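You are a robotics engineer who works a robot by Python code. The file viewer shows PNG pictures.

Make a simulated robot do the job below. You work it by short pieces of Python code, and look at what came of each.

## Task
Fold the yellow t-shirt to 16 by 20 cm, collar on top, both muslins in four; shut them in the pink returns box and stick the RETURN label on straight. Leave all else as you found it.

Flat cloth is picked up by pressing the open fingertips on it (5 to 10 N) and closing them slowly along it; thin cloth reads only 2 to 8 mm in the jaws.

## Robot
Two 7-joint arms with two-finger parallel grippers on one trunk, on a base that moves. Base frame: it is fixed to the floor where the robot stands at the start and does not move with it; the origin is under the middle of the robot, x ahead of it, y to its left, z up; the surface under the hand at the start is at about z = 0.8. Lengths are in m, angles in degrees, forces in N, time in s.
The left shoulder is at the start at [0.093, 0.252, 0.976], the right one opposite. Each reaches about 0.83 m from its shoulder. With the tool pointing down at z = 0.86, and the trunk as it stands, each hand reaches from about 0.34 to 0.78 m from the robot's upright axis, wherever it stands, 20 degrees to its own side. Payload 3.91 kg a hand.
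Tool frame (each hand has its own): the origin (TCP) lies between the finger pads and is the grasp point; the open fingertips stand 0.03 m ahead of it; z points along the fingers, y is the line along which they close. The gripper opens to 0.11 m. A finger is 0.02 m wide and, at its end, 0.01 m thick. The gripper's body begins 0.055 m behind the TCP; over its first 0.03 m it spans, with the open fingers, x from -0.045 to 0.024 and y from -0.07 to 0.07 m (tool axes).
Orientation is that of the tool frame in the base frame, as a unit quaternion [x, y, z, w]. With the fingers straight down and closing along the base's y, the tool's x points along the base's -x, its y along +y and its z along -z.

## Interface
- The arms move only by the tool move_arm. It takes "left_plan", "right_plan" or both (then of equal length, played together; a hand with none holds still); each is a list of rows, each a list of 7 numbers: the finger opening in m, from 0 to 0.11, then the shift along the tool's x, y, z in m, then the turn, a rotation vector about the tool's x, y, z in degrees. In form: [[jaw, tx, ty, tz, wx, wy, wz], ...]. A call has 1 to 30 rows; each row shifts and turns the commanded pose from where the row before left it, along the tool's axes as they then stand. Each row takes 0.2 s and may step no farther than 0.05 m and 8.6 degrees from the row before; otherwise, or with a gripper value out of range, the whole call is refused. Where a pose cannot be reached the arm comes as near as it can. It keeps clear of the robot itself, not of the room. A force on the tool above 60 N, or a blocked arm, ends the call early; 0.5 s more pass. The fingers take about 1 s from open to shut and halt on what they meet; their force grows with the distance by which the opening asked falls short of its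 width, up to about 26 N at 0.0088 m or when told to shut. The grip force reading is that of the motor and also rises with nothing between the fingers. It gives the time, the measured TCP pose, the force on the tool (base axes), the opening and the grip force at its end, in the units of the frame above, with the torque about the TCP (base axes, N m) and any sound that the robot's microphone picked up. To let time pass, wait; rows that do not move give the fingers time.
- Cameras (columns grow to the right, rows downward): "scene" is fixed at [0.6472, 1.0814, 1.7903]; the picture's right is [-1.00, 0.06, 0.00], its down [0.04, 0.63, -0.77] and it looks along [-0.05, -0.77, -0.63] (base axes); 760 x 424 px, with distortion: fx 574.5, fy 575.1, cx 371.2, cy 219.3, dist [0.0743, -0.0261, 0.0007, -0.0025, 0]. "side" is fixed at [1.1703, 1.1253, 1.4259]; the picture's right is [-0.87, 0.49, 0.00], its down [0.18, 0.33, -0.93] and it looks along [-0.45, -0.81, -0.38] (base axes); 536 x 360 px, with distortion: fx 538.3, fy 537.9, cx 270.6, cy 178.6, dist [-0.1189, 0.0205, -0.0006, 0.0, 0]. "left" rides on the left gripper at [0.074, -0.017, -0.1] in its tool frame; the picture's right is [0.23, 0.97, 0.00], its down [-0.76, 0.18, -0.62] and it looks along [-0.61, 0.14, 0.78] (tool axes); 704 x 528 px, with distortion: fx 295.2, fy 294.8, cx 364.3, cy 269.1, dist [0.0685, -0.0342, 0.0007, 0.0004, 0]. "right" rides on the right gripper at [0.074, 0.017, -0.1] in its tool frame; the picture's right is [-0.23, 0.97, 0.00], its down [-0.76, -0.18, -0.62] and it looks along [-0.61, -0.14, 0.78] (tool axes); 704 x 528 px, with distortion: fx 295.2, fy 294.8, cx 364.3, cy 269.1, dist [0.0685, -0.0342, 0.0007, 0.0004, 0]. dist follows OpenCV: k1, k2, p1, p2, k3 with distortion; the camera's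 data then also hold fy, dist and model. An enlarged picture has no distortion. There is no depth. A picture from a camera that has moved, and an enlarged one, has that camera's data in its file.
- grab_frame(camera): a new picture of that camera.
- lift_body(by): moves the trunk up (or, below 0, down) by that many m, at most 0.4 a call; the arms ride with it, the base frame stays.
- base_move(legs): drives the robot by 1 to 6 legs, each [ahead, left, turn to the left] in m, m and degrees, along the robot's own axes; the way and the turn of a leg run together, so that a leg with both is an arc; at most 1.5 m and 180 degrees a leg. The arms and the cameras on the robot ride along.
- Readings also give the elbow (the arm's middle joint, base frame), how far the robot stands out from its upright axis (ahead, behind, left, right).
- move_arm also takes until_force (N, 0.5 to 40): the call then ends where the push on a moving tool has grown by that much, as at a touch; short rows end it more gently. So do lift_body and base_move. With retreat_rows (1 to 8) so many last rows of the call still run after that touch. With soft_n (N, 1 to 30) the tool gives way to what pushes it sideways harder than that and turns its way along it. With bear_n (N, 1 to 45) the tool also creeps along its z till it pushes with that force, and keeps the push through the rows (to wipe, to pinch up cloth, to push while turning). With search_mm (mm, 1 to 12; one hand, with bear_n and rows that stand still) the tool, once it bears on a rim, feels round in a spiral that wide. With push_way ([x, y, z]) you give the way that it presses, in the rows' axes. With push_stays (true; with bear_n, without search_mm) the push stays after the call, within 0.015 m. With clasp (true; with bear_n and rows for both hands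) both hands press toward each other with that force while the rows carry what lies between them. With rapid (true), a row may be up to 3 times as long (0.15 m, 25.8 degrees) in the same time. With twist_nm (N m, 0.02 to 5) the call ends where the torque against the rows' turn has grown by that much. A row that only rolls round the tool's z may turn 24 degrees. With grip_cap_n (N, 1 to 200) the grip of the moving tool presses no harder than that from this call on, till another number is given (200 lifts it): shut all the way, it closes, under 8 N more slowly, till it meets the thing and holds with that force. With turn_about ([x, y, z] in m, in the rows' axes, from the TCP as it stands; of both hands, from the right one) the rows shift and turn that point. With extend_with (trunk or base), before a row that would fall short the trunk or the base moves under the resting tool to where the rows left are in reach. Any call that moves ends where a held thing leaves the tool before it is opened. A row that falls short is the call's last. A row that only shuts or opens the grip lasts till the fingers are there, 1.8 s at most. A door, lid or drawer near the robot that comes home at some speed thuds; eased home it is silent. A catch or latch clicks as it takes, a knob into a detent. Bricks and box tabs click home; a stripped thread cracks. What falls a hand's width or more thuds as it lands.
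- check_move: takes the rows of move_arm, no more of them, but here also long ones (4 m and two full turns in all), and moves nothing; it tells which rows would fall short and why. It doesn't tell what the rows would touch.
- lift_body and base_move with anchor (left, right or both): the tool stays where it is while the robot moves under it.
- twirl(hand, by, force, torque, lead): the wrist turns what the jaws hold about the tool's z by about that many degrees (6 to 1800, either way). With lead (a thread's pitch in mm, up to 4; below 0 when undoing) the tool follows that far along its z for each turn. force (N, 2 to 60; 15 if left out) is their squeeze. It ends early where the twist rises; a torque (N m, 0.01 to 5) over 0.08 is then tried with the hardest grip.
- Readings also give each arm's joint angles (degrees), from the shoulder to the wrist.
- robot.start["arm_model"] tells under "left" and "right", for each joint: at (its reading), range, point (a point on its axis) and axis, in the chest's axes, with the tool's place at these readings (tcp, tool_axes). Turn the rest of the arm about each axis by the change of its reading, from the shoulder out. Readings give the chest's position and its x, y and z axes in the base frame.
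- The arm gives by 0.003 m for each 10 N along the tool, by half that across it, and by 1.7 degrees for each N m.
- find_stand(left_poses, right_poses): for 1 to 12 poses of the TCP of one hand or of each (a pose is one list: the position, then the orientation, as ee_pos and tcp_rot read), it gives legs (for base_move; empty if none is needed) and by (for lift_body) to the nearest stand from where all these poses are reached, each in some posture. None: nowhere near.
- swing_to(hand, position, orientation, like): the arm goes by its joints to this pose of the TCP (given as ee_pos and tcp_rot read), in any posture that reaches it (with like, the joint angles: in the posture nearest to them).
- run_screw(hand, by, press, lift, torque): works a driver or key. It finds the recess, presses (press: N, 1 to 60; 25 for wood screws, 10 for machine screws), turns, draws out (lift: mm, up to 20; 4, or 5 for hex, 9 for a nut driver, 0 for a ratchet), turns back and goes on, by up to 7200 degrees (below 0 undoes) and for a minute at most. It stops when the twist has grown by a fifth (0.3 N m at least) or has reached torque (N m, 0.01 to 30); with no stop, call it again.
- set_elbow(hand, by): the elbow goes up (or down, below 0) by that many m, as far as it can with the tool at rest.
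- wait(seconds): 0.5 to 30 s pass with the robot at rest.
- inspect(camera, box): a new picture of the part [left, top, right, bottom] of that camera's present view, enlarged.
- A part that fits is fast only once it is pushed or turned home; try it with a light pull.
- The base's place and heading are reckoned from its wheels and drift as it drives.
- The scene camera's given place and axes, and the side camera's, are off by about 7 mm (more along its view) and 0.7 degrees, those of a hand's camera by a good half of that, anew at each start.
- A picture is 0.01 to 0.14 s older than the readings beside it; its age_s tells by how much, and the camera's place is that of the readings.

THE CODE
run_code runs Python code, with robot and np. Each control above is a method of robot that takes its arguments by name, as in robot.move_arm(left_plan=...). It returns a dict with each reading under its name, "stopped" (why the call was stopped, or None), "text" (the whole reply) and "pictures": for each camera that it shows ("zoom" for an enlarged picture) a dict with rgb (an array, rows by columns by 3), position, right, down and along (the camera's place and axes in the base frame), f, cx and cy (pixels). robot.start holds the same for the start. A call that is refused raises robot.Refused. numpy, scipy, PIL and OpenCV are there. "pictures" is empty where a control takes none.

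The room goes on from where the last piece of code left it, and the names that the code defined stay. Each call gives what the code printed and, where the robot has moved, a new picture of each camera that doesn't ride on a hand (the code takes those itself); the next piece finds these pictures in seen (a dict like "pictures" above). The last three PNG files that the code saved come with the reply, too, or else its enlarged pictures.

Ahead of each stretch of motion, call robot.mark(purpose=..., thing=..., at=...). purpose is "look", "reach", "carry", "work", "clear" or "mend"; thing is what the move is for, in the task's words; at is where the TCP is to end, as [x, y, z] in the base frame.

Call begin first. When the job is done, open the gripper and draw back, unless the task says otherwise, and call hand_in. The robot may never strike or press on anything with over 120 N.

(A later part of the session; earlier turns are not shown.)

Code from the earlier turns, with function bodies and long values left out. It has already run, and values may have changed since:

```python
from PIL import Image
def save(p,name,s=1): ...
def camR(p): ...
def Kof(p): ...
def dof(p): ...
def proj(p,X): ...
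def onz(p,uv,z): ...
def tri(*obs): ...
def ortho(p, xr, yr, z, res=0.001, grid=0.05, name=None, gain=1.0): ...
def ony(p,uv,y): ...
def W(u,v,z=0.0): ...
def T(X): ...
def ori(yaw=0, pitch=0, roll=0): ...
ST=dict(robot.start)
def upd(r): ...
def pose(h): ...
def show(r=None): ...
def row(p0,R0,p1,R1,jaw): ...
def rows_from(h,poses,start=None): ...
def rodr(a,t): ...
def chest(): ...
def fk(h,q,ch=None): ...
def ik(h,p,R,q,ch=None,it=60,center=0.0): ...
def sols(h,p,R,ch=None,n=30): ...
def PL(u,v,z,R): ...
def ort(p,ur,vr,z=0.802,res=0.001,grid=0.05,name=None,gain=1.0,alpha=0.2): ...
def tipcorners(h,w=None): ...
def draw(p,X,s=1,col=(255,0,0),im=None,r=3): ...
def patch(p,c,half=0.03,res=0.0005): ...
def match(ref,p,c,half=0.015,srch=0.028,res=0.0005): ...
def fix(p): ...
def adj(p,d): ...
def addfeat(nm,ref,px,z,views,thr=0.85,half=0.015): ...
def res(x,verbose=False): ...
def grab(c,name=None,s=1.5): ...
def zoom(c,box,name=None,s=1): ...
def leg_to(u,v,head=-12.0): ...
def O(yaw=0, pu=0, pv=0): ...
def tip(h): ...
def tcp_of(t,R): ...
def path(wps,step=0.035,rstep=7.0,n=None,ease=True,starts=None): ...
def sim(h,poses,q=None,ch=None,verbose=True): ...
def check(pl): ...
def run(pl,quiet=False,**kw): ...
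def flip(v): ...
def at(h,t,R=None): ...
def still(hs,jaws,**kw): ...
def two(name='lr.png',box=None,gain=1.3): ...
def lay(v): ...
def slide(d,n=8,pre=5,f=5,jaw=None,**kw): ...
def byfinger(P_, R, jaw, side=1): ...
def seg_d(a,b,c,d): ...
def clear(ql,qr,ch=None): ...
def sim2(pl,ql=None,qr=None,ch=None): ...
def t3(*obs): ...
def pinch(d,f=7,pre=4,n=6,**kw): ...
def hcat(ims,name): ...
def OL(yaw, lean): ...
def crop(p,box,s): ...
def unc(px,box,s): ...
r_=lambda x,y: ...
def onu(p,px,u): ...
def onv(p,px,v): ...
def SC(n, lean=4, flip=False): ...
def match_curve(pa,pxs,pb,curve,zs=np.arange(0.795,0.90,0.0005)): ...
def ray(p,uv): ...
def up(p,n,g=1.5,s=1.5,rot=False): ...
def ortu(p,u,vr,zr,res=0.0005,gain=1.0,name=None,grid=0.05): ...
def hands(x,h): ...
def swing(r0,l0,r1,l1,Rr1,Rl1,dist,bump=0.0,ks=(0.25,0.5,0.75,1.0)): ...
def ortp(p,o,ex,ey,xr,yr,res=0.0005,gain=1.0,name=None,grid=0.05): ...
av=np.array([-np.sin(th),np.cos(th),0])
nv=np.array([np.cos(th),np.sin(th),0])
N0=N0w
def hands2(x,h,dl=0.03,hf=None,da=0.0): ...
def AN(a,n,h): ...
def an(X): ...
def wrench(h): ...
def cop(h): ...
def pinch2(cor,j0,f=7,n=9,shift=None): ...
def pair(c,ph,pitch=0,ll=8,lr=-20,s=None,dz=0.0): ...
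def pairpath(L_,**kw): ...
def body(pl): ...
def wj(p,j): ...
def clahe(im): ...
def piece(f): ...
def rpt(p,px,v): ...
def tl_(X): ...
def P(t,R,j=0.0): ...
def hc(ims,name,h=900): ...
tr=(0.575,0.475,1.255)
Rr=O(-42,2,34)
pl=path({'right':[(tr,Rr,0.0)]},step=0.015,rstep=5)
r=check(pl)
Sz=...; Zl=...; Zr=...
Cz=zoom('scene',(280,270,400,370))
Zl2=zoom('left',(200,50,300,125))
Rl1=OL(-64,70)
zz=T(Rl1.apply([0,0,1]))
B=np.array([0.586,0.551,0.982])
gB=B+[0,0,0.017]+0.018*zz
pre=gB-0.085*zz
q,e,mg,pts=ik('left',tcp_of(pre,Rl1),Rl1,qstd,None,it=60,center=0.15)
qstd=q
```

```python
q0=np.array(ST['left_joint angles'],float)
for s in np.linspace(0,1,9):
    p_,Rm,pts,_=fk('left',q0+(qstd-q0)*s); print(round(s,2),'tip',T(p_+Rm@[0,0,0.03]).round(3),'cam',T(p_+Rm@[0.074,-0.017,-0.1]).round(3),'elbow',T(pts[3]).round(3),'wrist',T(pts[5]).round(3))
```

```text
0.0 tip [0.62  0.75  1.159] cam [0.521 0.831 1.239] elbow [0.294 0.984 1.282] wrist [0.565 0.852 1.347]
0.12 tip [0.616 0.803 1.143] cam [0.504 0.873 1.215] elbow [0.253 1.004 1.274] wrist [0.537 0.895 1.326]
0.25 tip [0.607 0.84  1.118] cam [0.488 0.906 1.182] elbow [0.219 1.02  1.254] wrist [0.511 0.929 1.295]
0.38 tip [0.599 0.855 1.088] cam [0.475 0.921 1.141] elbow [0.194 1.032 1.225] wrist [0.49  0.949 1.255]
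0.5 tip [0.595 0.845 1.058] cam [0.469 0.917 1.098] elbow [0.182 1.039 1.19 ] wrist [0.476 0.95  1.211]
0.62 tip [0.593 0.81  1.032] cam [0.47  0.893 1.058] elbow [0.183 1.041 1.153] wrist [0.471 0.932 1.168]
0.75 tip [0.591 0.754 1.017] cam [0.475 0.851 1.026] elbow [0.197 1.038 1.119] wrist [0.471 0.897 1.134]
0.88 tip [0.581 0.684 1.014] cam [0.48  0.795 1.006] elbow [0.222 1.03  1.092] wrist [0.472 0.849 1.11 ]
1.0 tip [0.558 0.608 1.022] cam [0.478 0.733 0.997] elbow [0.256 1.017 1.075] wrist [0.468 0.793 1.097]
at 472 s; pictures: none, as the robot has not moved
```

```python
robot.mark(purpose='reach',thing='second muslin, second corner',at=at('left',pre,Rl1))
r=upd(robot.swing_to(hand='left',position=at('left',pre,Rl1),orientation=[float(x) for x in Rl1.as_quat()],like=[float(x) for x in qstd])); show()
La=grab('left'); Zl3=zoom('left',(250,60,490,240)); up(Zl3,'b.png',1.3,1.4); up(La,'a.png',1.3,1.3); print(proj(La,W(*B)))
```

```text
t 476.3 stopped None base [0.1965, 0.4234, -11.2]
  left tcp(uvz) [0.5463 0.6325 1.032 ] tip [0.5588 0.6072 1.0218] zax [ 0.41 -0.84 -0.34] yax [ 0.9   0.44 -0.  ] F [ 0.2 -0.3  0.2] jaw 0.0348 0.0 q [67, 70, -47, 130, 100, -29, -25]
  right tcp(uvz) [0.5738 0.4582 1.2793] tip [0.5747 0.475  1.2544] zax [ 0.03  0.56 -0.83] yax [0.66 0.61 0.44] F [0.2 0.  0. ] jaw 0.0018 25.6 q [152, 24, -93, 84, -44, 73, -74]
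[364.89787493 156.43333817]
at 476 s; pictures: scene, side, b.png, a.png
```

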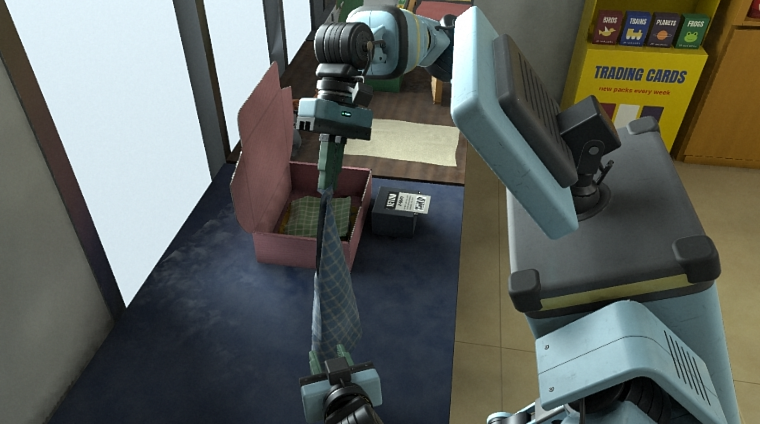

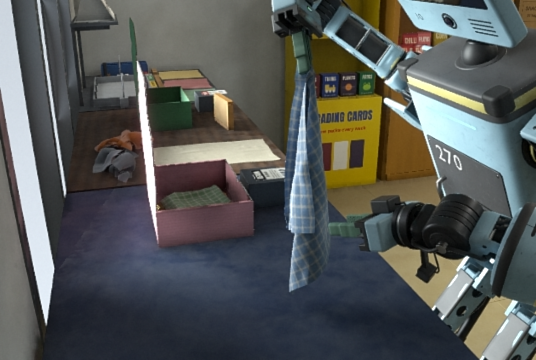

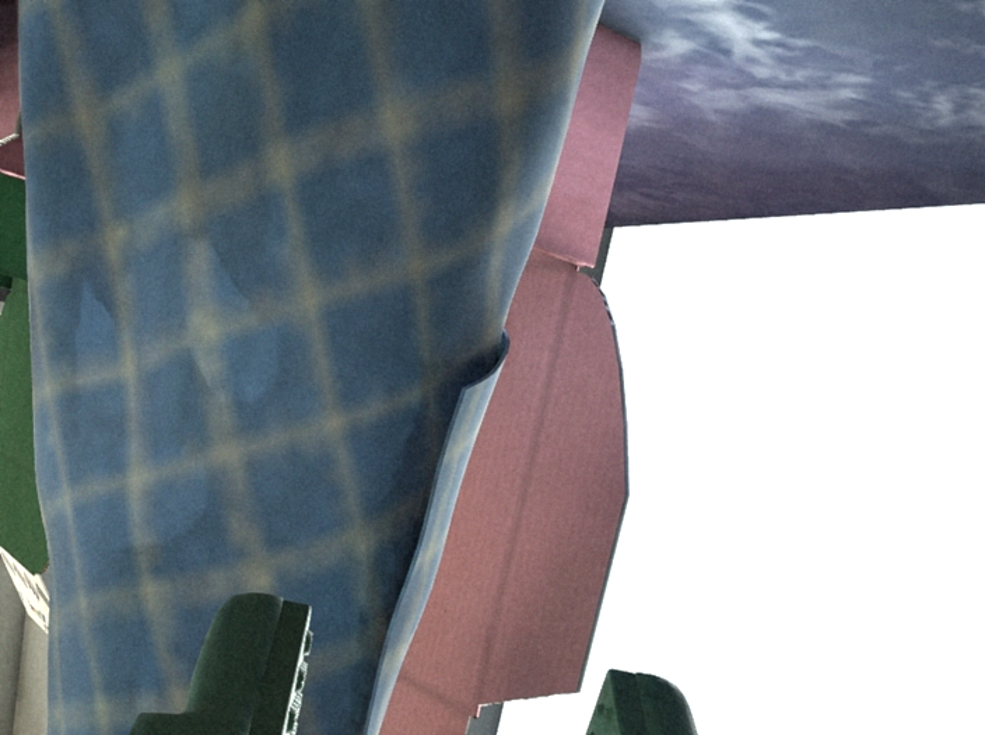

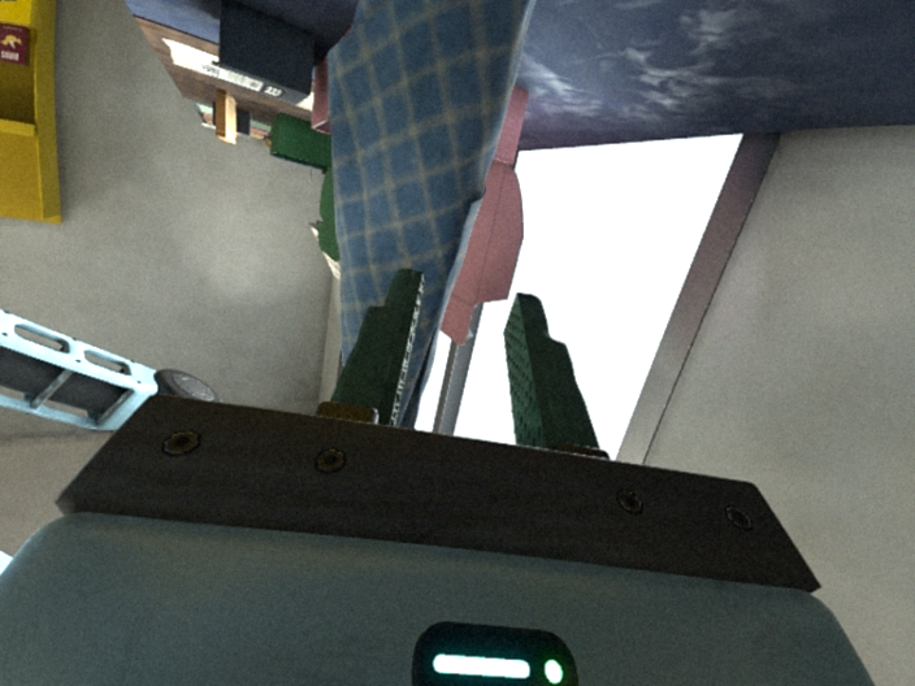

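```python
B1=t3((Zl3,np.array((464,388))/1.4),(Zl2,np.array((426,261))/1.4))
B2=t3((Zl3,np.array((464,388))/1.4),(Sz,(765/2.4,616/2.4)))
p_,R_=pose('left'); print(tl_(B1),tl_(B2))
Bm=rpt(Zl3,np.array((464,388))/1.4,(B1[1]+B2[1])/2); print(Bm,tl_(Bm))
for px,v in[((440,470),Bm[1]),((495,372),Bm[1]-0.025),((470,450),Bm[1]-0.02)]: print(px,tl_(rpt(Zl3,np.array(px)/1.4,v)))
```

```text
[0.5884 0.5477 0.9814] [0.0021, 0.0021]
[0.5848 0.5513 0.9813] [0.0012, 0.0012]
[0.0153 0.0005 0.0762] [ 0.0171 -0.0012  0.0717]
[0.58508943 0.54951248 0.98221677] [ 0.0156 -0.0017  0.0731]
(440, 470) [ 0.0033 -0.0029  0.068 ]
(495, 372) [0.0102 0.0054 0.1044]
(470, 450) [-0.0012  0.0032  0.0933]
at 476 s; pictures: none, as the robot has not moved
```

```python
g=tip('left')+T(R_.apply([0.0,0.001,0.086]))
robot.mark(purpose='reach',thing='second muslin, second corner',at=at('left',g))
pl=path({'left':[((g+tip('left'))/2,None,0.024),(g,None,0.022)]},step=0.016); run(pl,quiet=True)
Zr3=zoom('left',(250,100,490,280))
r=pinch({'left':(0,0,0)},f=0,n=2)
Zr4=zoom('left',(250,100,490,280)); Image.fromarray(np.hstack([up(Zr3,None,1.2,1.0),up(Zr4,None,1.2,1.0)])).save('b.png'); Sz=zoom('side',(260,195,350,255)); up(Sz,'a.png',1.2,1.6); print(np.linalg.norm(tip('left')-tip('right')))
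```

```text
>> ["left joints allow a turn about the tool's z of: [340.0, -190.0]"]
t 480.3 stopped None base [0.1965, 0.4234, -11.2]
  left tcp(uvz) [0.583  0.5608 1.0025] tip [0.5954 0.5354 0.9923] zax [ 0.41 -0.85 -0.34] yax [0.9  0.44 0.  ] F [ 0.1 -0.4  0.2] jaw 0.0018 26.1 q [71, 54, -54, 123, 79, -32, -12]
  right tcp(uvz) [0.5737 0.4582 1.2794] tip [0.5746 0.4749 1.2545] zax [ 0.03  0.56 -0.83] yax [0.66 0.61 0.44] F [ 0.1 -0.1  0.3] jaw 0.0018 25.5 q [152, 24, -93, 84, -44, 73, -74]
0.2698835716608952
at 480 s; pictures: scene, side, b.png, a.png
```

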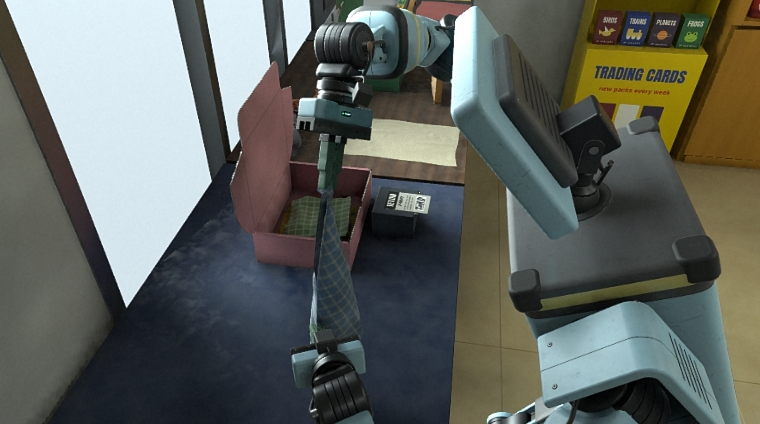

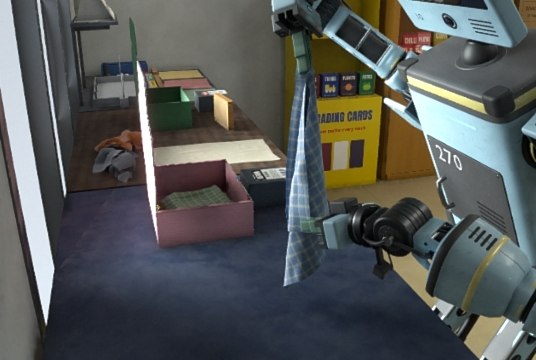

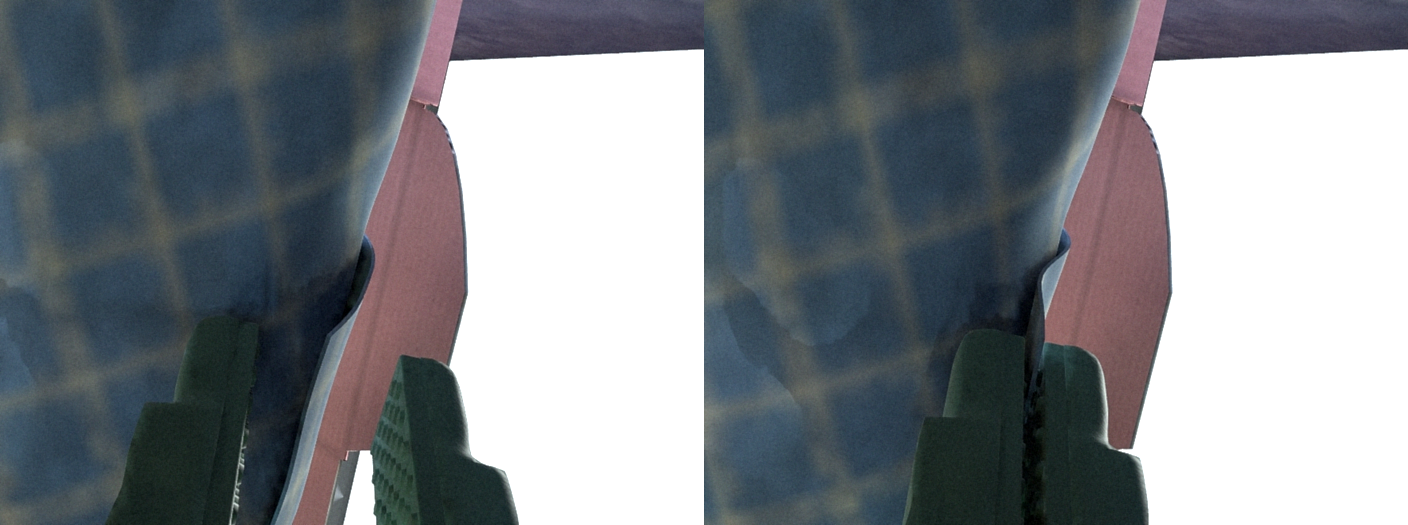

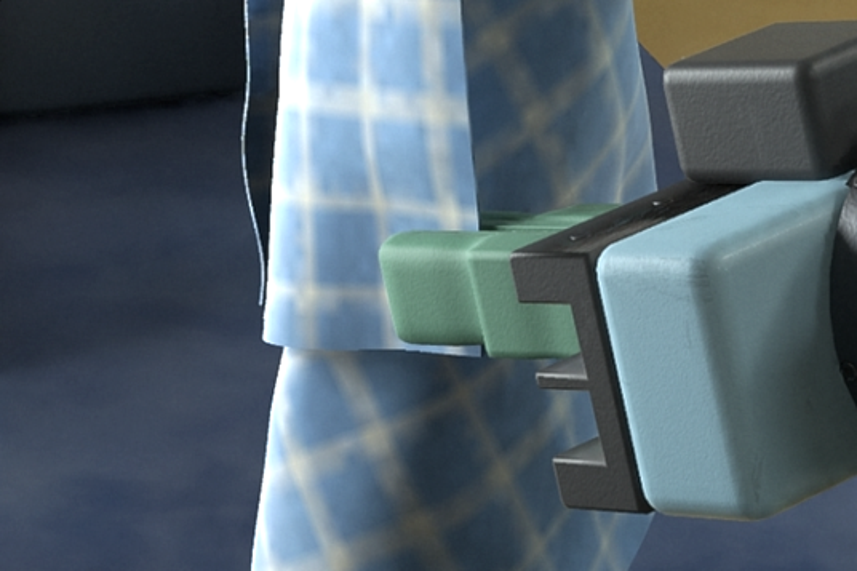

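```python
half=0.140
r0=tip('right'); l0=tip('left'); r1,l1=hands(0.0,0.335); Rr1=O(-74,24,8); Rl1=O(-74,24,-12)
wr,wl=swing(r0,l0,r1,l1,Rr1,Rl1,2*half,0.03); wr[-1]=(r1,Rr1,0.0); wl[-1]=(l1,Rl1,0.0)
pl=path({'right':wr,'left':wl},step=0.017,rstep=4.5); print(len(pl['left'])); sim2(pl)
def spacing(pl): return [round(float(np.linalg.norm((a[0]+a[1].apply([0,0,.03]))-(b[0]+b[1].apply([0,0,.03])))),3) for a,b in zip(pl['left'],pl['right'])]
print(spacing(pl)); r=check(pl)
if 'every row' in r['text']:
    robot.mark(purpose='work',thing='second muslin (spread it)',at=at('left',l1,Rl1))
    r=run(pl)
    Sa=zoom('side',(130,70,430,360)); up(Sa,'a.png',1.1,2.0); L,R=two()
```

```text
18
left maxerr 0.0000 at 2 min margin 21 at 0 qmin [ 72.  45. -74.  98.  80. -88. -21.] qmax [126.  56. -51. 123.  89. -34. -11.] elbow zmin 1.02
right maxerr 0.0000 at 13 min margin 23 at 0 qmin [133.  17. -88.  70. -91.  78. -70.] qmax [147.  24. -77.  83. -51.  89. -51.] elbow zmin 1.26
clear min 0.175 at 17 of 18
[0.27, 0.271, 0.271, 0.271, 0.272, 0.271, 0.269, 0.268, 0.268, 0.269, 0.27, 0.271, 0.272, 0.273, 0.274, 0.277, 0.279, 0.28]
every row is in reach
>> ["left joints allow a turn about the tool's z of: [150.0, -200.0]", "right joints allow a turn about the tool's z of: [240.0, -120.0]"]
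t 484.6 stopped None base [0.1964, 0.4234, -11.2]
  left tcp(uvz) [0.6643 0.6757 1.1616] tip [0.6763 0.6697 1.1347] zax [ 0.4 -0.2 -0.9] yax [0.89 0.31 0.33] F [-0.1 -0.2  0.4] jaw 0.0018 26.0 q [117, 42, -61, 97, 83, -96, -22]
  right tcp(uvz) [0.7415 0.3967 1.1633] tip [0.7539 0.401  1.1363] zax [ 0.41  0.14 -0.9 ] yax [0.87 0.25 0.44] F [ 0.1 -0.1  0.4] jaw 0.0018 25.7 q [149, 14, -116, 71, -67, 66, -54]
at 485 s; pictures: scene, side, a.png, lr.png
```

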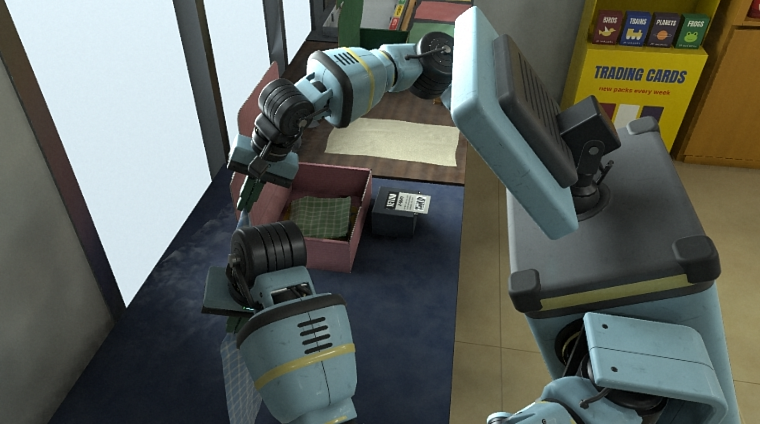

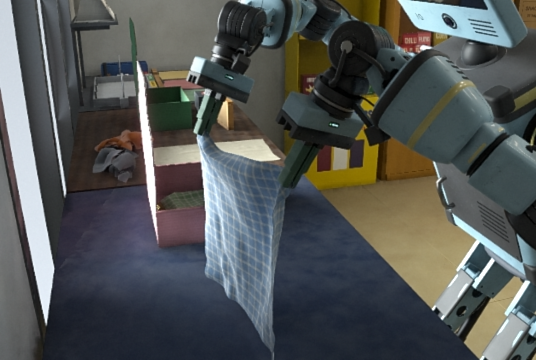

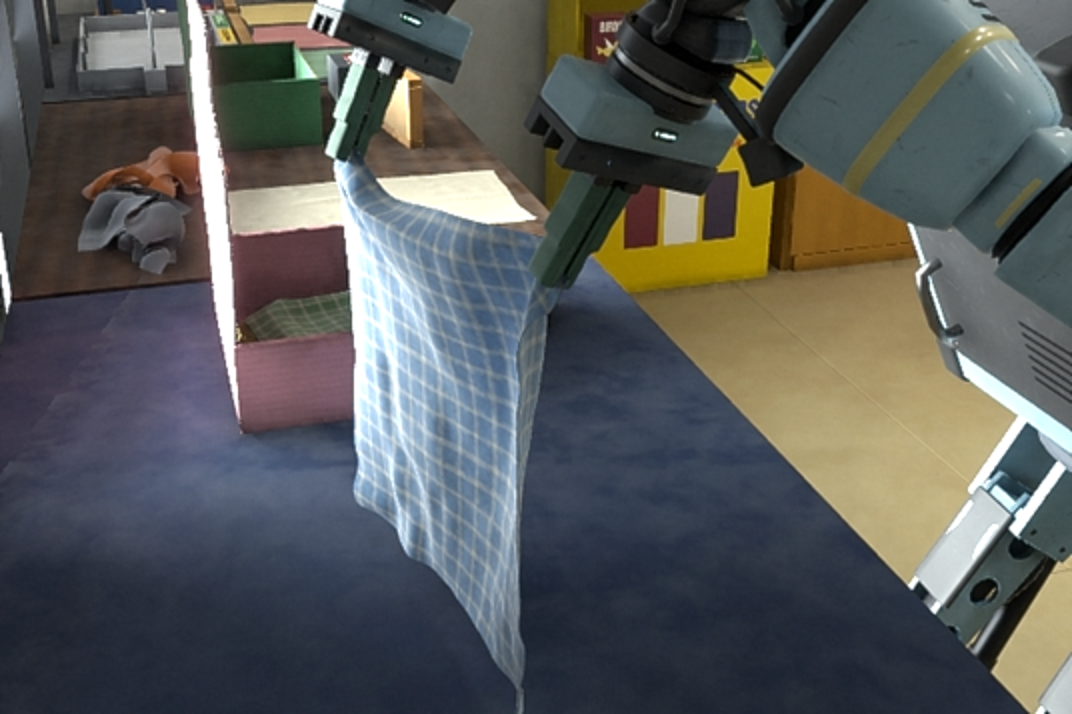

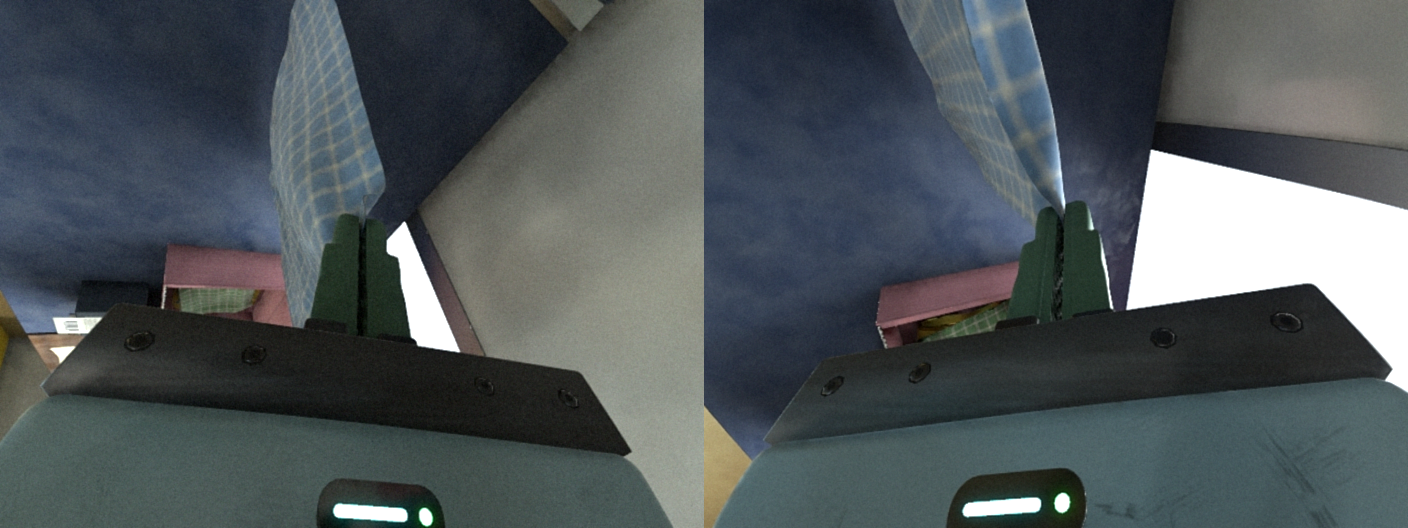

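```python
def onplane(p,px,n=0.0):
    d=T(ray(p,px)[0]); c=T(p['position']); t=(n-(c-N0)@nv)/(d@nv); return c+d*t
for n in(-0.01,0,0.01): print(n,an(onplane(Sa,(356/2,499/2),n)),an(onplane(Sa,(521/2,712/2),n)))
Ca=zoom('scene',(160,310,320,424)); up(Ca,'a.png',1.6,1.3)
ww=[(-0.008,0.315,0.1435,O(-74,23,8),O(-74,23,-12)),(-0.028,0.298,0.1435,O(-74,21,7),O(-74,21,-11)),(-0.065,0.27,0.1435,O(-74,18,6),O(-74,18,-10)),(-0.15,0.19,0.1435,O(-74,10,4),O(-74,10,-8)),(-0.245,0.105,0.1435,O(-74,2,2),O(-74,2,-6))]
pl=path({'right':[(hands2(x,h,0.0,hf)[0],a,0.0) for x,h,hf,a,b in ww],'left':[(hands2(x,h,0.0,hf)[1],b,0.0) for x,h,hf,a,b in ww]},step=0.016); print(len(pl['left'])); sim2(pl); r=check(pl)
```

```text
-0.01 [-0.176  -0.01    0.0098] [ 0.0891 -0.01   -0.0333]
0 [-0.1547 -0.      0.0244] [ 0.1042  0.     -0.0177]
0.01 [-0.1335  0.01    0.0391] [ 0.1192  0.01   -0.002 ]
23
left maxerr 0.0000 at 22 min margin 7 at 22 qmin [111.  44. -92.  98.  82. -93. -21.] qmax [123.  51. -66. 137.  91. -83.  16.] elbow zmin 1.13
right maxerr 0.0000 at 19 min margin 23 at 22 qmin [ 116.   16. -106.   71.  -94.   71.  -52.] qmax [143.  39. -91. 121. -77.  84. -23.] elbow zmin 1.16
clear min 0.162 at 22 of 23
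every row is in reach
at 485 s; pictures: scene, side, a.png
```

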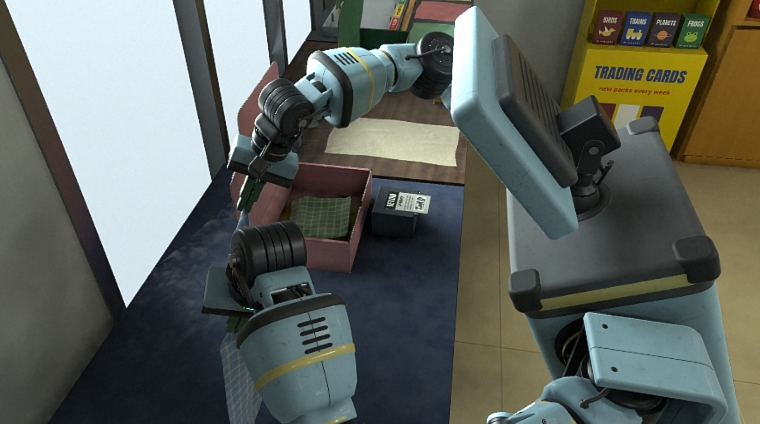

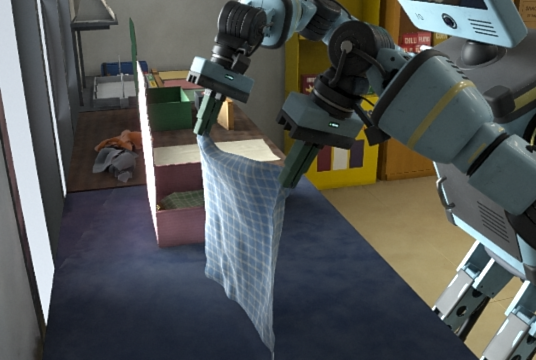

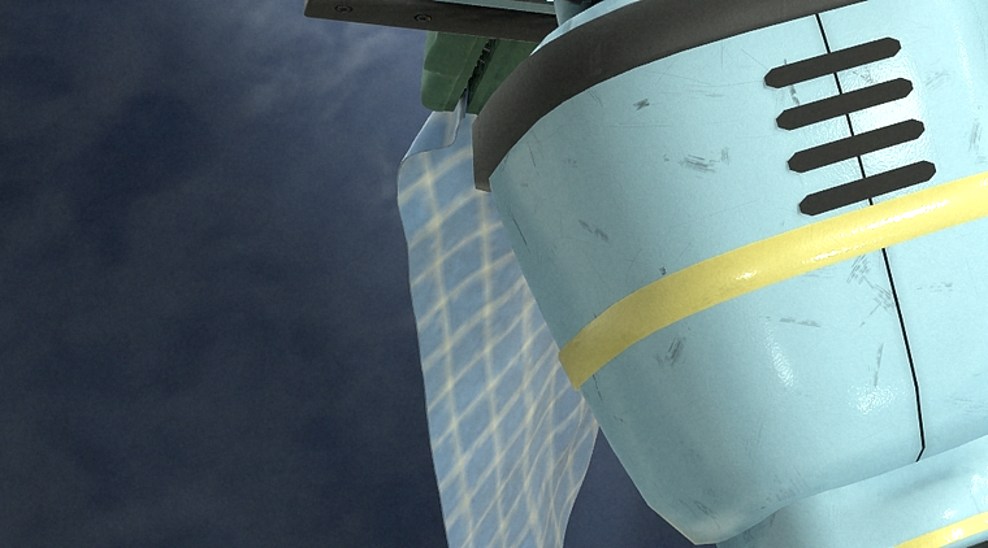

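```python
ww=[(-0.025,0.317,0.1435,O(-74,22,7),O(-74,22,-12)),(-0.065,0.279,0.1435,O(-74,18,6),O(-74,18,-10)),(-0.15,0.194,0.1435,O(-74,10,4),O(-74,10,-8)),(-0.245,0.106,0.1435,O(-74,2,2),O(-74,0,-6))]
pl=path({'right':[(hands2(x,h,0.0,hf)[0],a,0.0) for x,h,hf,a,b in ww],'left':[(hands2(x,h,0.0,hf)[1],b,0.0) for x,h,hf,a,b in ww]},step=0.016); r=check(pl)
if 'every row' in r['text']:
    robot.mark(purpose='work',thing='second muslin (lay it for the first fold)',at=at('left',hands2(-0.245,0.106,0)[1],ww[-1][4]))
    r=run(pl)
    Sa=zoom('side',(180,170,460,360)); up(Sa,'a.png',1.2,2.0); L,R=two(); Ca=grab('scene')
    i1=ortp(Sa,N0,-av,nv,(-0.25,0.25),(-0.30,0.08),res=0.0007,gain=1.3); i2=ortp(Ca,N0,-av,nv,(-0.25,0.25),(-0.30,0.08),res=0.0007,gain=1.5); hcat([i1,i2],'o.png')
```

```text
every row is in reach
>> ["left joints allow a turn about the tool's z of: [180.0, -160.0]", "right joints allow a turn about the tool's z of: [200.0, -150.0]"]
t 490.3 stopped None base [0.1964, 0.4234, -11.2]
  left tcp(uvz) [0.44   0.6081 0.9349] tip [0.44   0.6049 0.9051] zax [ 0.   -0.11 -0.99] yax [ 0.96  0.27 -0.03] F [-0.5 -0.2  0.1] jaw 0.0018 26.0 q [96, 46, -75, 136, 81, -94, 13]
  right tcp(uvz) [0.5168 0.3287 0.9361] tip [0.5178 0.3299 0.9061] zax [ 0.03  0.04 -1.  ] yax [0.96 0.27 0.04] F [-0.2 -0.1  0.3] jaw 0.0018 26.4 q [143, 30, -128, 121, -80, 57, -24]
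at 491 s; pictures: scene, side, a.png, lr.png, o.png
```

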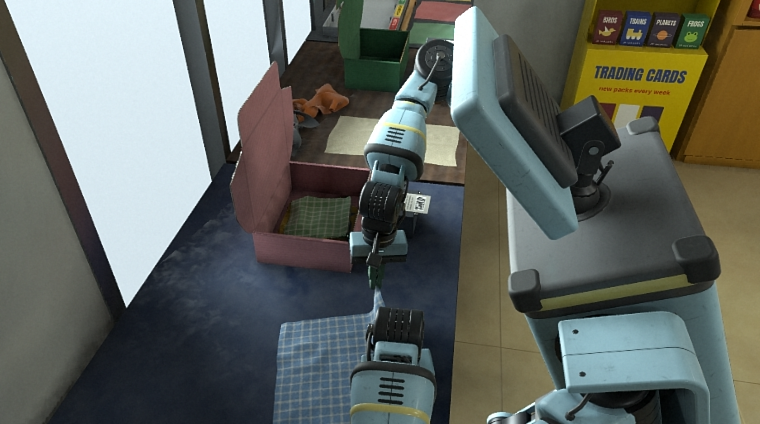

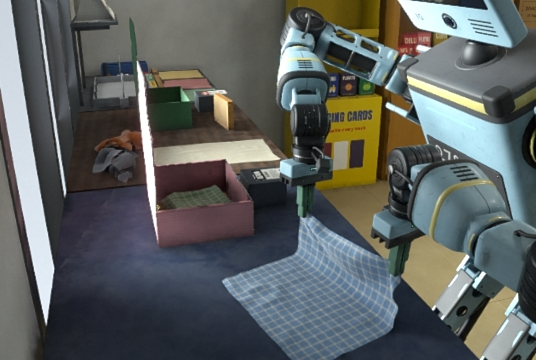

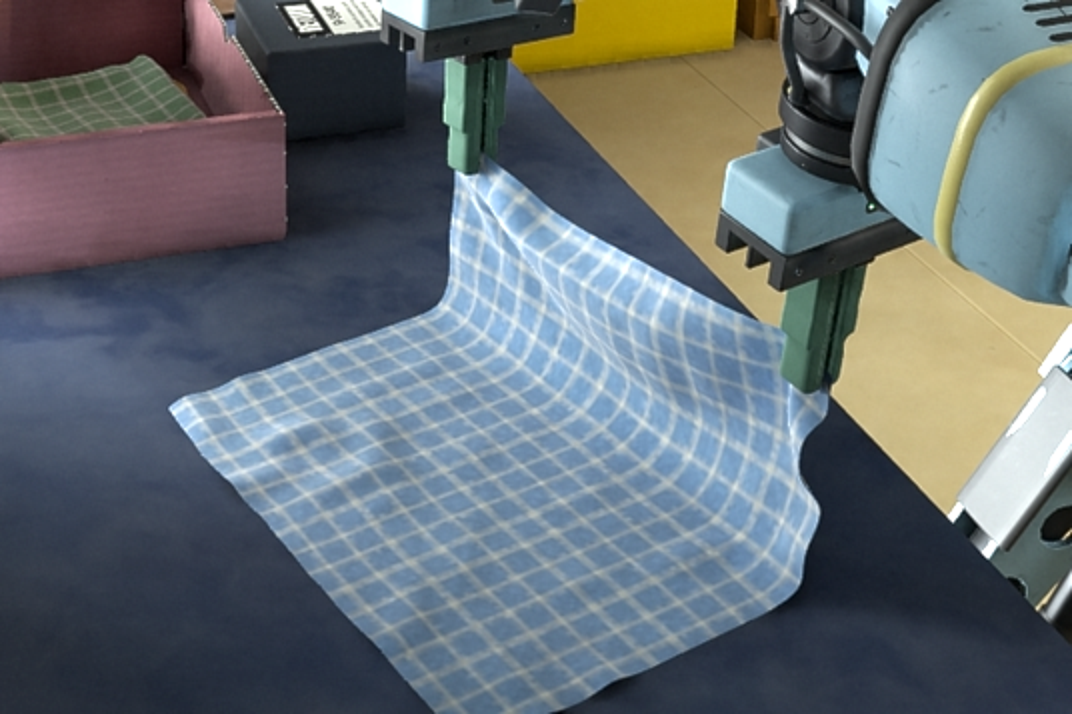

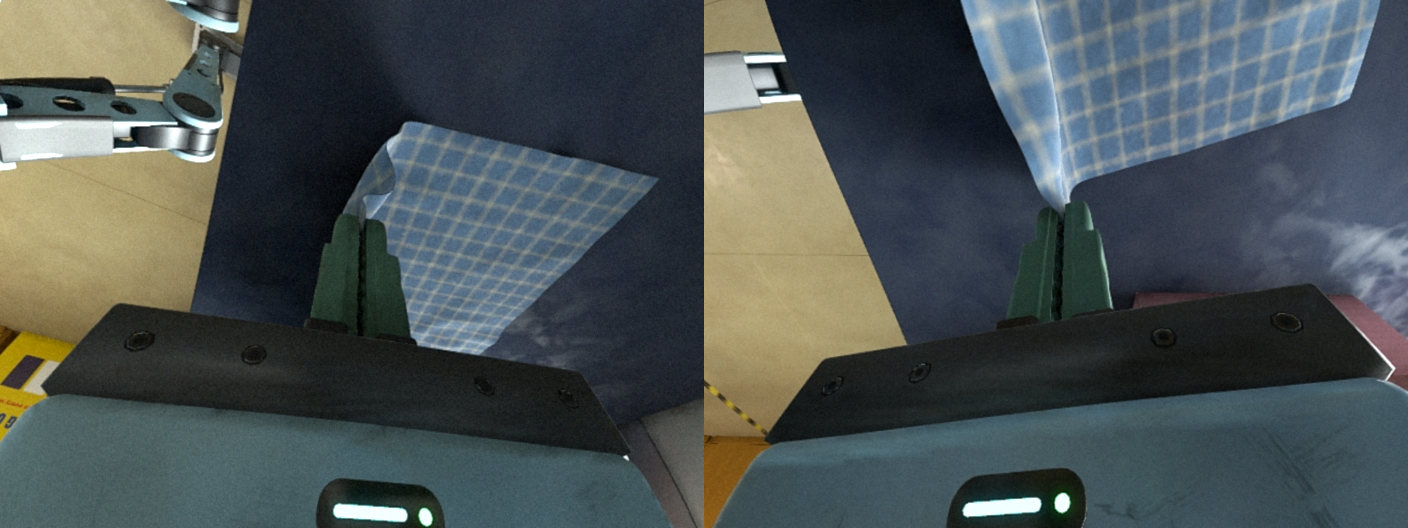

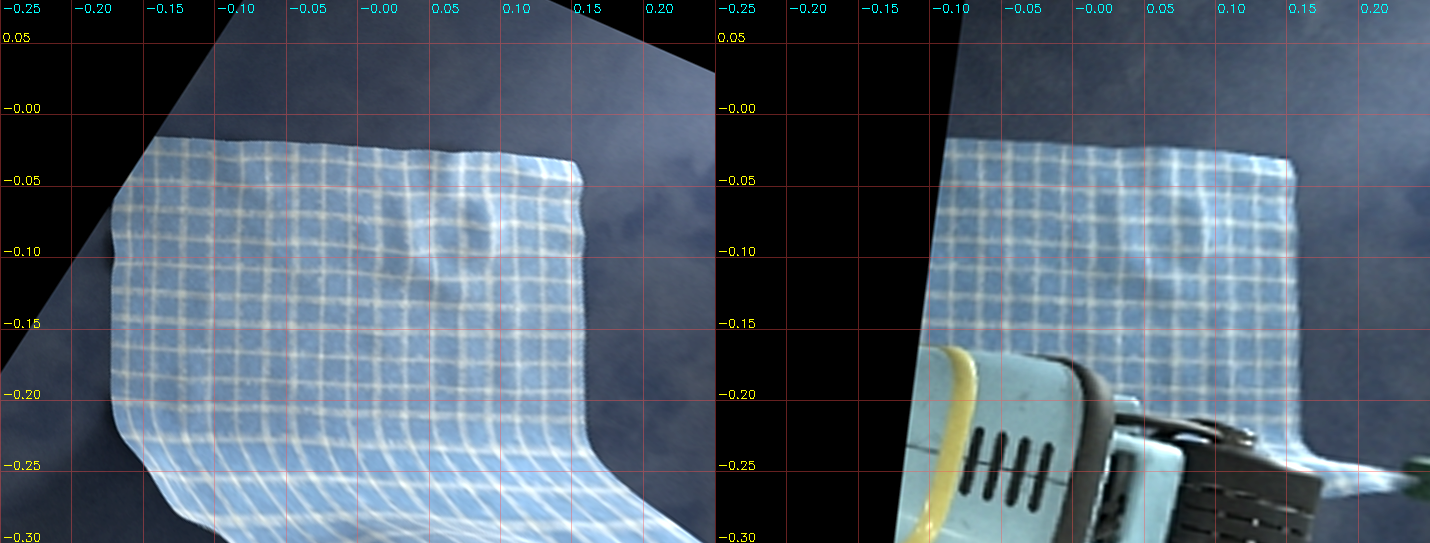

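```python
cl=an(T(onz(L,(658,179),0.801))); cr=an(T(onz(R,(1350-704,99),0.803))); print(cl,cr, an(T(onz(L,(405,122),0.803))))
wr=[(AN(-0.141,-0.18,0.122),O(-73,0,2),0.0),(AN(-0.139,-0.11,0.087),O(-72,-3,2),0.0),(AN(-0.138,-0.060,0.032),O(-71,-6,2),0.0)]
wl=[(AN(0.149,-0.172,0.122),O(-74,-2,-5),0.0),(AN(0.152,-0.095,0.087),O(-75,-5,-4),0.0),(AN(0.154,-0.042,0.032),O(-77,-8,-3),0.0)]
wr=[(t,O(y,pu,2),0.0) for (t,_,_),y,pu in zip(wr,(-75,-76,-77),(0,-3,-6))]
pl=path({'right':wr,'left':wl},step=0.014,rstep=4); print(len(pl['left'])); sim2(pl); print(spacing(pl)); r=check(pl)
if 'every row' in r['text'] and abs(cl[1]+0.015)<0.01 and abs(cr[1]+0.033)<0.01:
    robot.mark(purpose='work',thing='second muslin (first fold)',at=at('left',wl[-1][0],wl[-1][1]))
    r=run(pl)
    Sa=zoom('side',(180,200,420,360)); up(Sa,'a.png',1.2,2.0); L,R=two()
```

```text
[ 0.1734 -0.0267  0.001 ] [-0.1543 -0.0422  0.003 ] [ 0.1697 -0.2245  0.003 ]
19
left maxerr 0.0000 at 14 min margin 9 at 0 qmin [101.  36. -91.  83.  83. -91. -31.] qmax [112.  48. -80. 135.  92. -85.  12.] elbow zmin 1.10
right maxerr 0.0000 at 16 min margin 24 at 0 qmin [ 108.   11. -115.   57.  -88.   68.  -56.] qmax [133.  36. -96. 120. -85.  83. -24.] elbow zmin 1.11
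clear min 0.161 at 0 of 19
[0.286, 0.287, 0.288, 0.289, 0.289, 0.29, 0.29, 0.291, 0.291, 0.291, 0.291, 0.291, 0.291, 0.292, 0.292, 0.292, 0.292, 0.292, 0.293]
every row is in reach
at 491 s; pictures: scene, side
```

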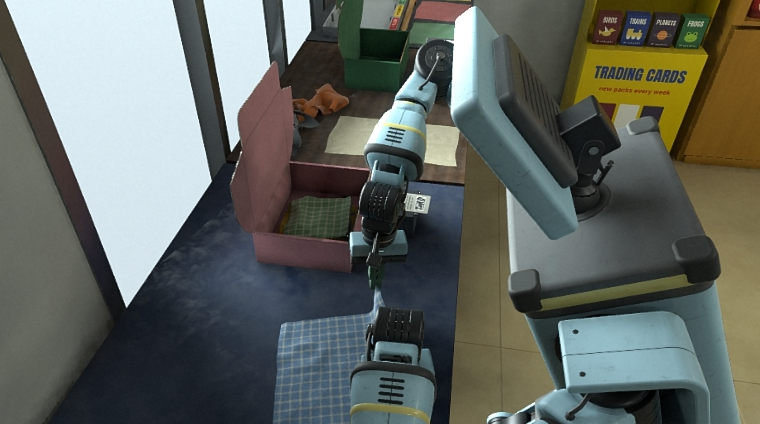

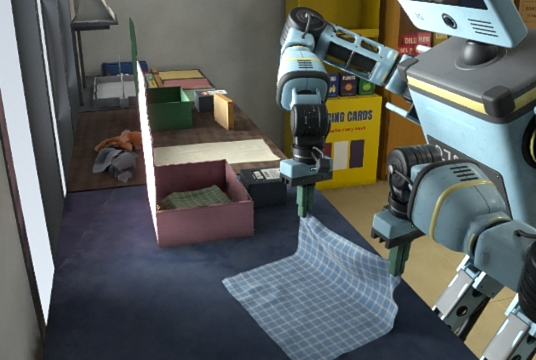

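```python
wr=[(AN(-0.140,-0.185,0.122),O(-75,0,2),0.0),(AN(-0.138,-0.118,0.087),O(-76,-3,2),0.0),(AN(-0.137,-0.068,0.032),O(-77,-6,2),0.0)]
wl=[(AN(0.150,-0.178,0.122),O(-74,-2,-5),0.0),(AN(0.153,-0.105,0.087),O(-75,-5,-4),0.0),(AN(0.155,-0.053,0.032),O(-77,-8,-3),0.0)]
pl=path({'right':wr,'left':wl},step=0.014,rstep=4); r=check(pl)
if 'every row' in r['text']:
    robot.mark(purpose='work',thing='second muslin (first fold)',at=at('left',wl[-1][0],wl[-1][1]))
    r=run(pl)
    Sa=zoom('side',(180,200,420,360)); up(Sa,'a.png',1.2,2.0); L,R=two()
```

```text
every row is in reach
>> ["left joints allow a turn about the tool's z of: [140.0, -200.0]", "right joints allow a turn about the tool's z of: [240.0, -110.0]"]
t 494.9 stopped None base [0.1964, 0.4234, -11.2]
  left tcp(uvz) [0.6256 0.6717 0.8615] tip [0.6214 0.6701 0.8318] zax [-0.14 -0.05 -0.99] yax [ 0.96  0.23 -0.15] F [-0.4  0.   0.3] jaw 0.0018 25.9 q [95, 37, -78, 86, 82, -92, -29]
  right tcp(uvz) [0.69   0.3842 0.8624] tip [0.6869 0.385  0.8326] zax [-0.1   0.03 -0.99] yax [ 0.97  0.22 -0.09] F [ 0.2 -0.3  0.3] jaw 0.0018 25.7 q [119, 8, -120, 60, -65, 70, -57]
at 495 s; pictures: scene, side, a.png, lr.png
```

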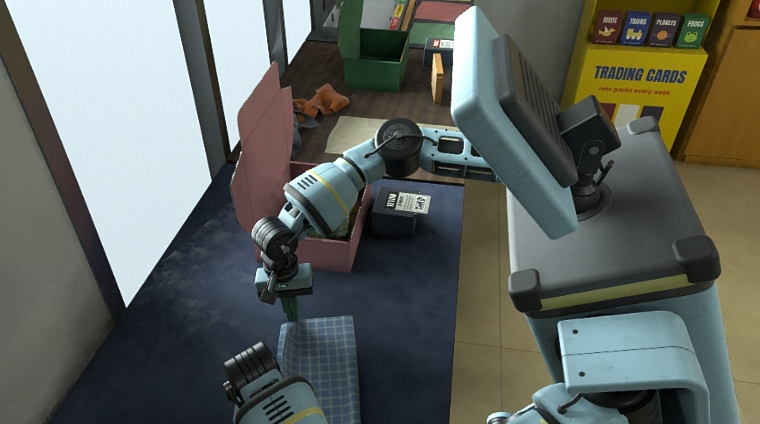

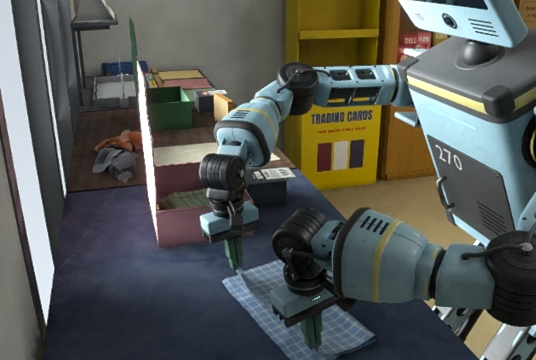

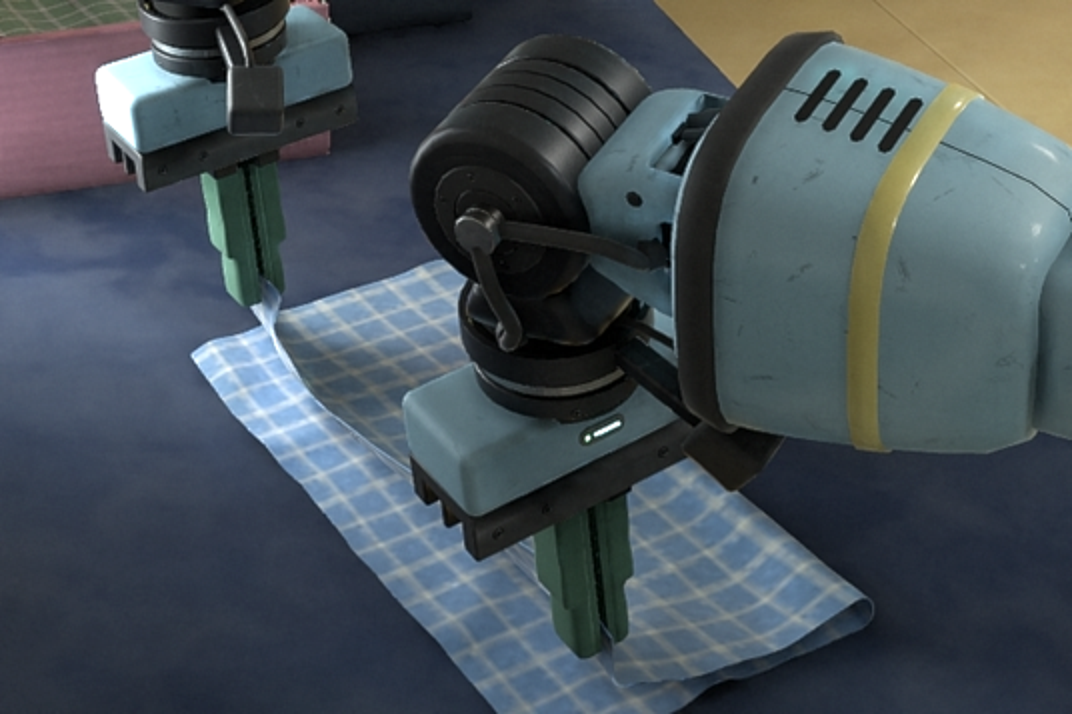

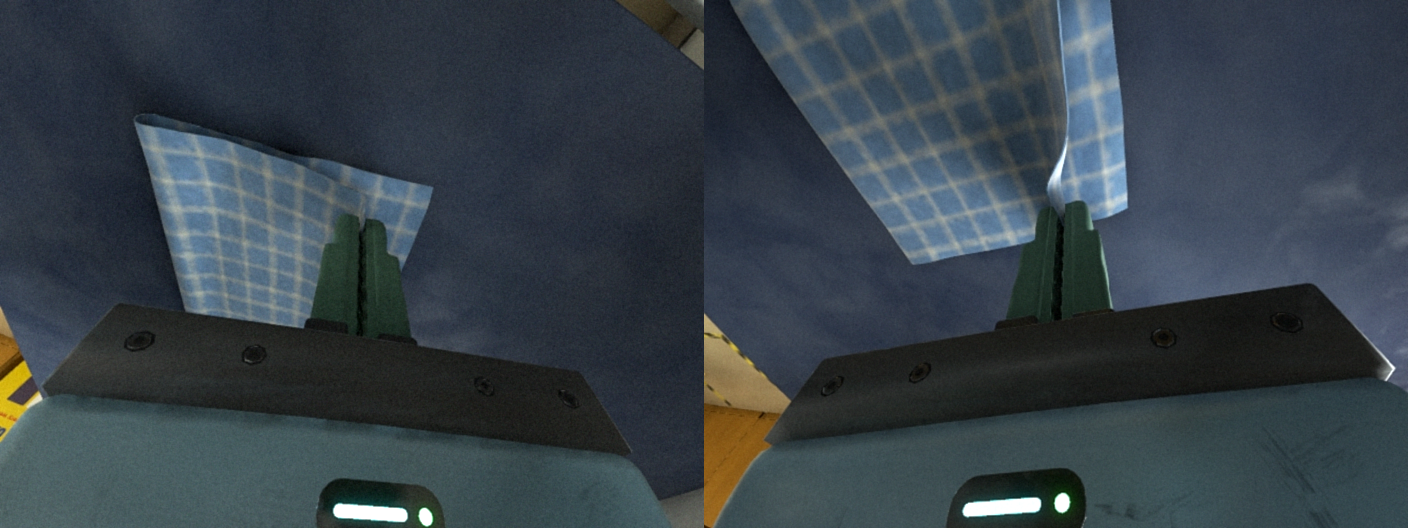

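```python
cl=an(T(onz(L,(433,187),0.801))); cr=an(T(onz(R,(1128-704,209),0.803))); print(cl,cr, an(T(onz(L,(134,119),0.807))), an(T(onz(R,(913-704,264),0.807))))
Rr=O(-77,-6,2); Rl=O(-77,-8,-3)
ar,nr=cr[0]+0.016,cr[1]-0.013; al,nl=cl[0]-0.017,cl[1]-0.013; print(ar,nr,al,nl)
assert abs(al-ar-0.294)<0.006
wr=[(AN(ar,nr,0.0095),Rr,0.0)]; wl=[(AN(al,nl,0.0095),Rl,0.0)]
pl=path({'right':wr,'left':wl},step=0.008,rstep=3)
robot.mark(purpose='work',thing='second muslin (first fold)',at=at('left',wl[-1][0],Rl))
r=run(pl,quiet=True)
wr=[(AN(ar,nr+0.014,0.010),Rr,0.02),(AN(ar,nr+0.034,0.011),Rr,0.022),(AN(ar+0.002,nr+0.04,0.055),O(-80,2,2),0.03)]
wl=[(AN(al,nl+0.014,0.010),Rl,0.02),(AN(al,nl+0.034,0.011),Rl,0.022),(AN(al-0.002,nl+0.04,0.055),O(-85,0,-3),0.03)]
pl=path({'right':wr,'left':wl},step=0.009,rstep=3)
robot.mark(purpose='clear',thing='second muslin',at=at('left',wl[-1][0],wl[-1][1]))
r=run(pl)
Sa=zoom('side',(180,200,420,360)); up(Sa,'a.png',1.2,2.0); L,R=two()
```

```text
[ 0.1763 -0.0204  0.001 ] [-0.152  -0.0383  0.003 ] [ 0.1758 -0.1813  0.007 ] [-0.157  -0.1875  0.007 ]
-0.136 -0.0513 0.1593 -0.0334
>> ["left joints allow a turn about the tool's z of: [130.0, -210.0]", "right joints allow a turn about the tool's z of: [240.0, -110.0]"]
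>> ["left joints allow a turn about the tool's z of: [130.0, -220.0]", "right joints allow a turn about the tool's z of: [240.0, -110.0]"]
t 499.5 stopped None base [0.1965, 0.4234, -11.2]
  left tcp(uvz) [0.6775 0.6907 0.8841] tip [0.6777 0.689  0.8541] zax [ 0.   -0.05 -1.  ] yax [1.   0.08 0.  ] F [-0.3  0.1  0.1] jaw 0.0299 0.0 q [99, 36, -78, 81, 79, -88, -43]
  right tcp(uvz) [0.7407 0.4021 0.8846] tip [0.7417 0.4031 0.8546] zax [ 0.04  0.03 -1.  ] yax [0.98 0.17 0.04] F [ 0.1 -0.5  0.3] jaw 0.0299 0.1 q [119, 3, -119, 49, -67, 68, -58]
at 500 s; pictures: scene, side, a.png, lr.png
```

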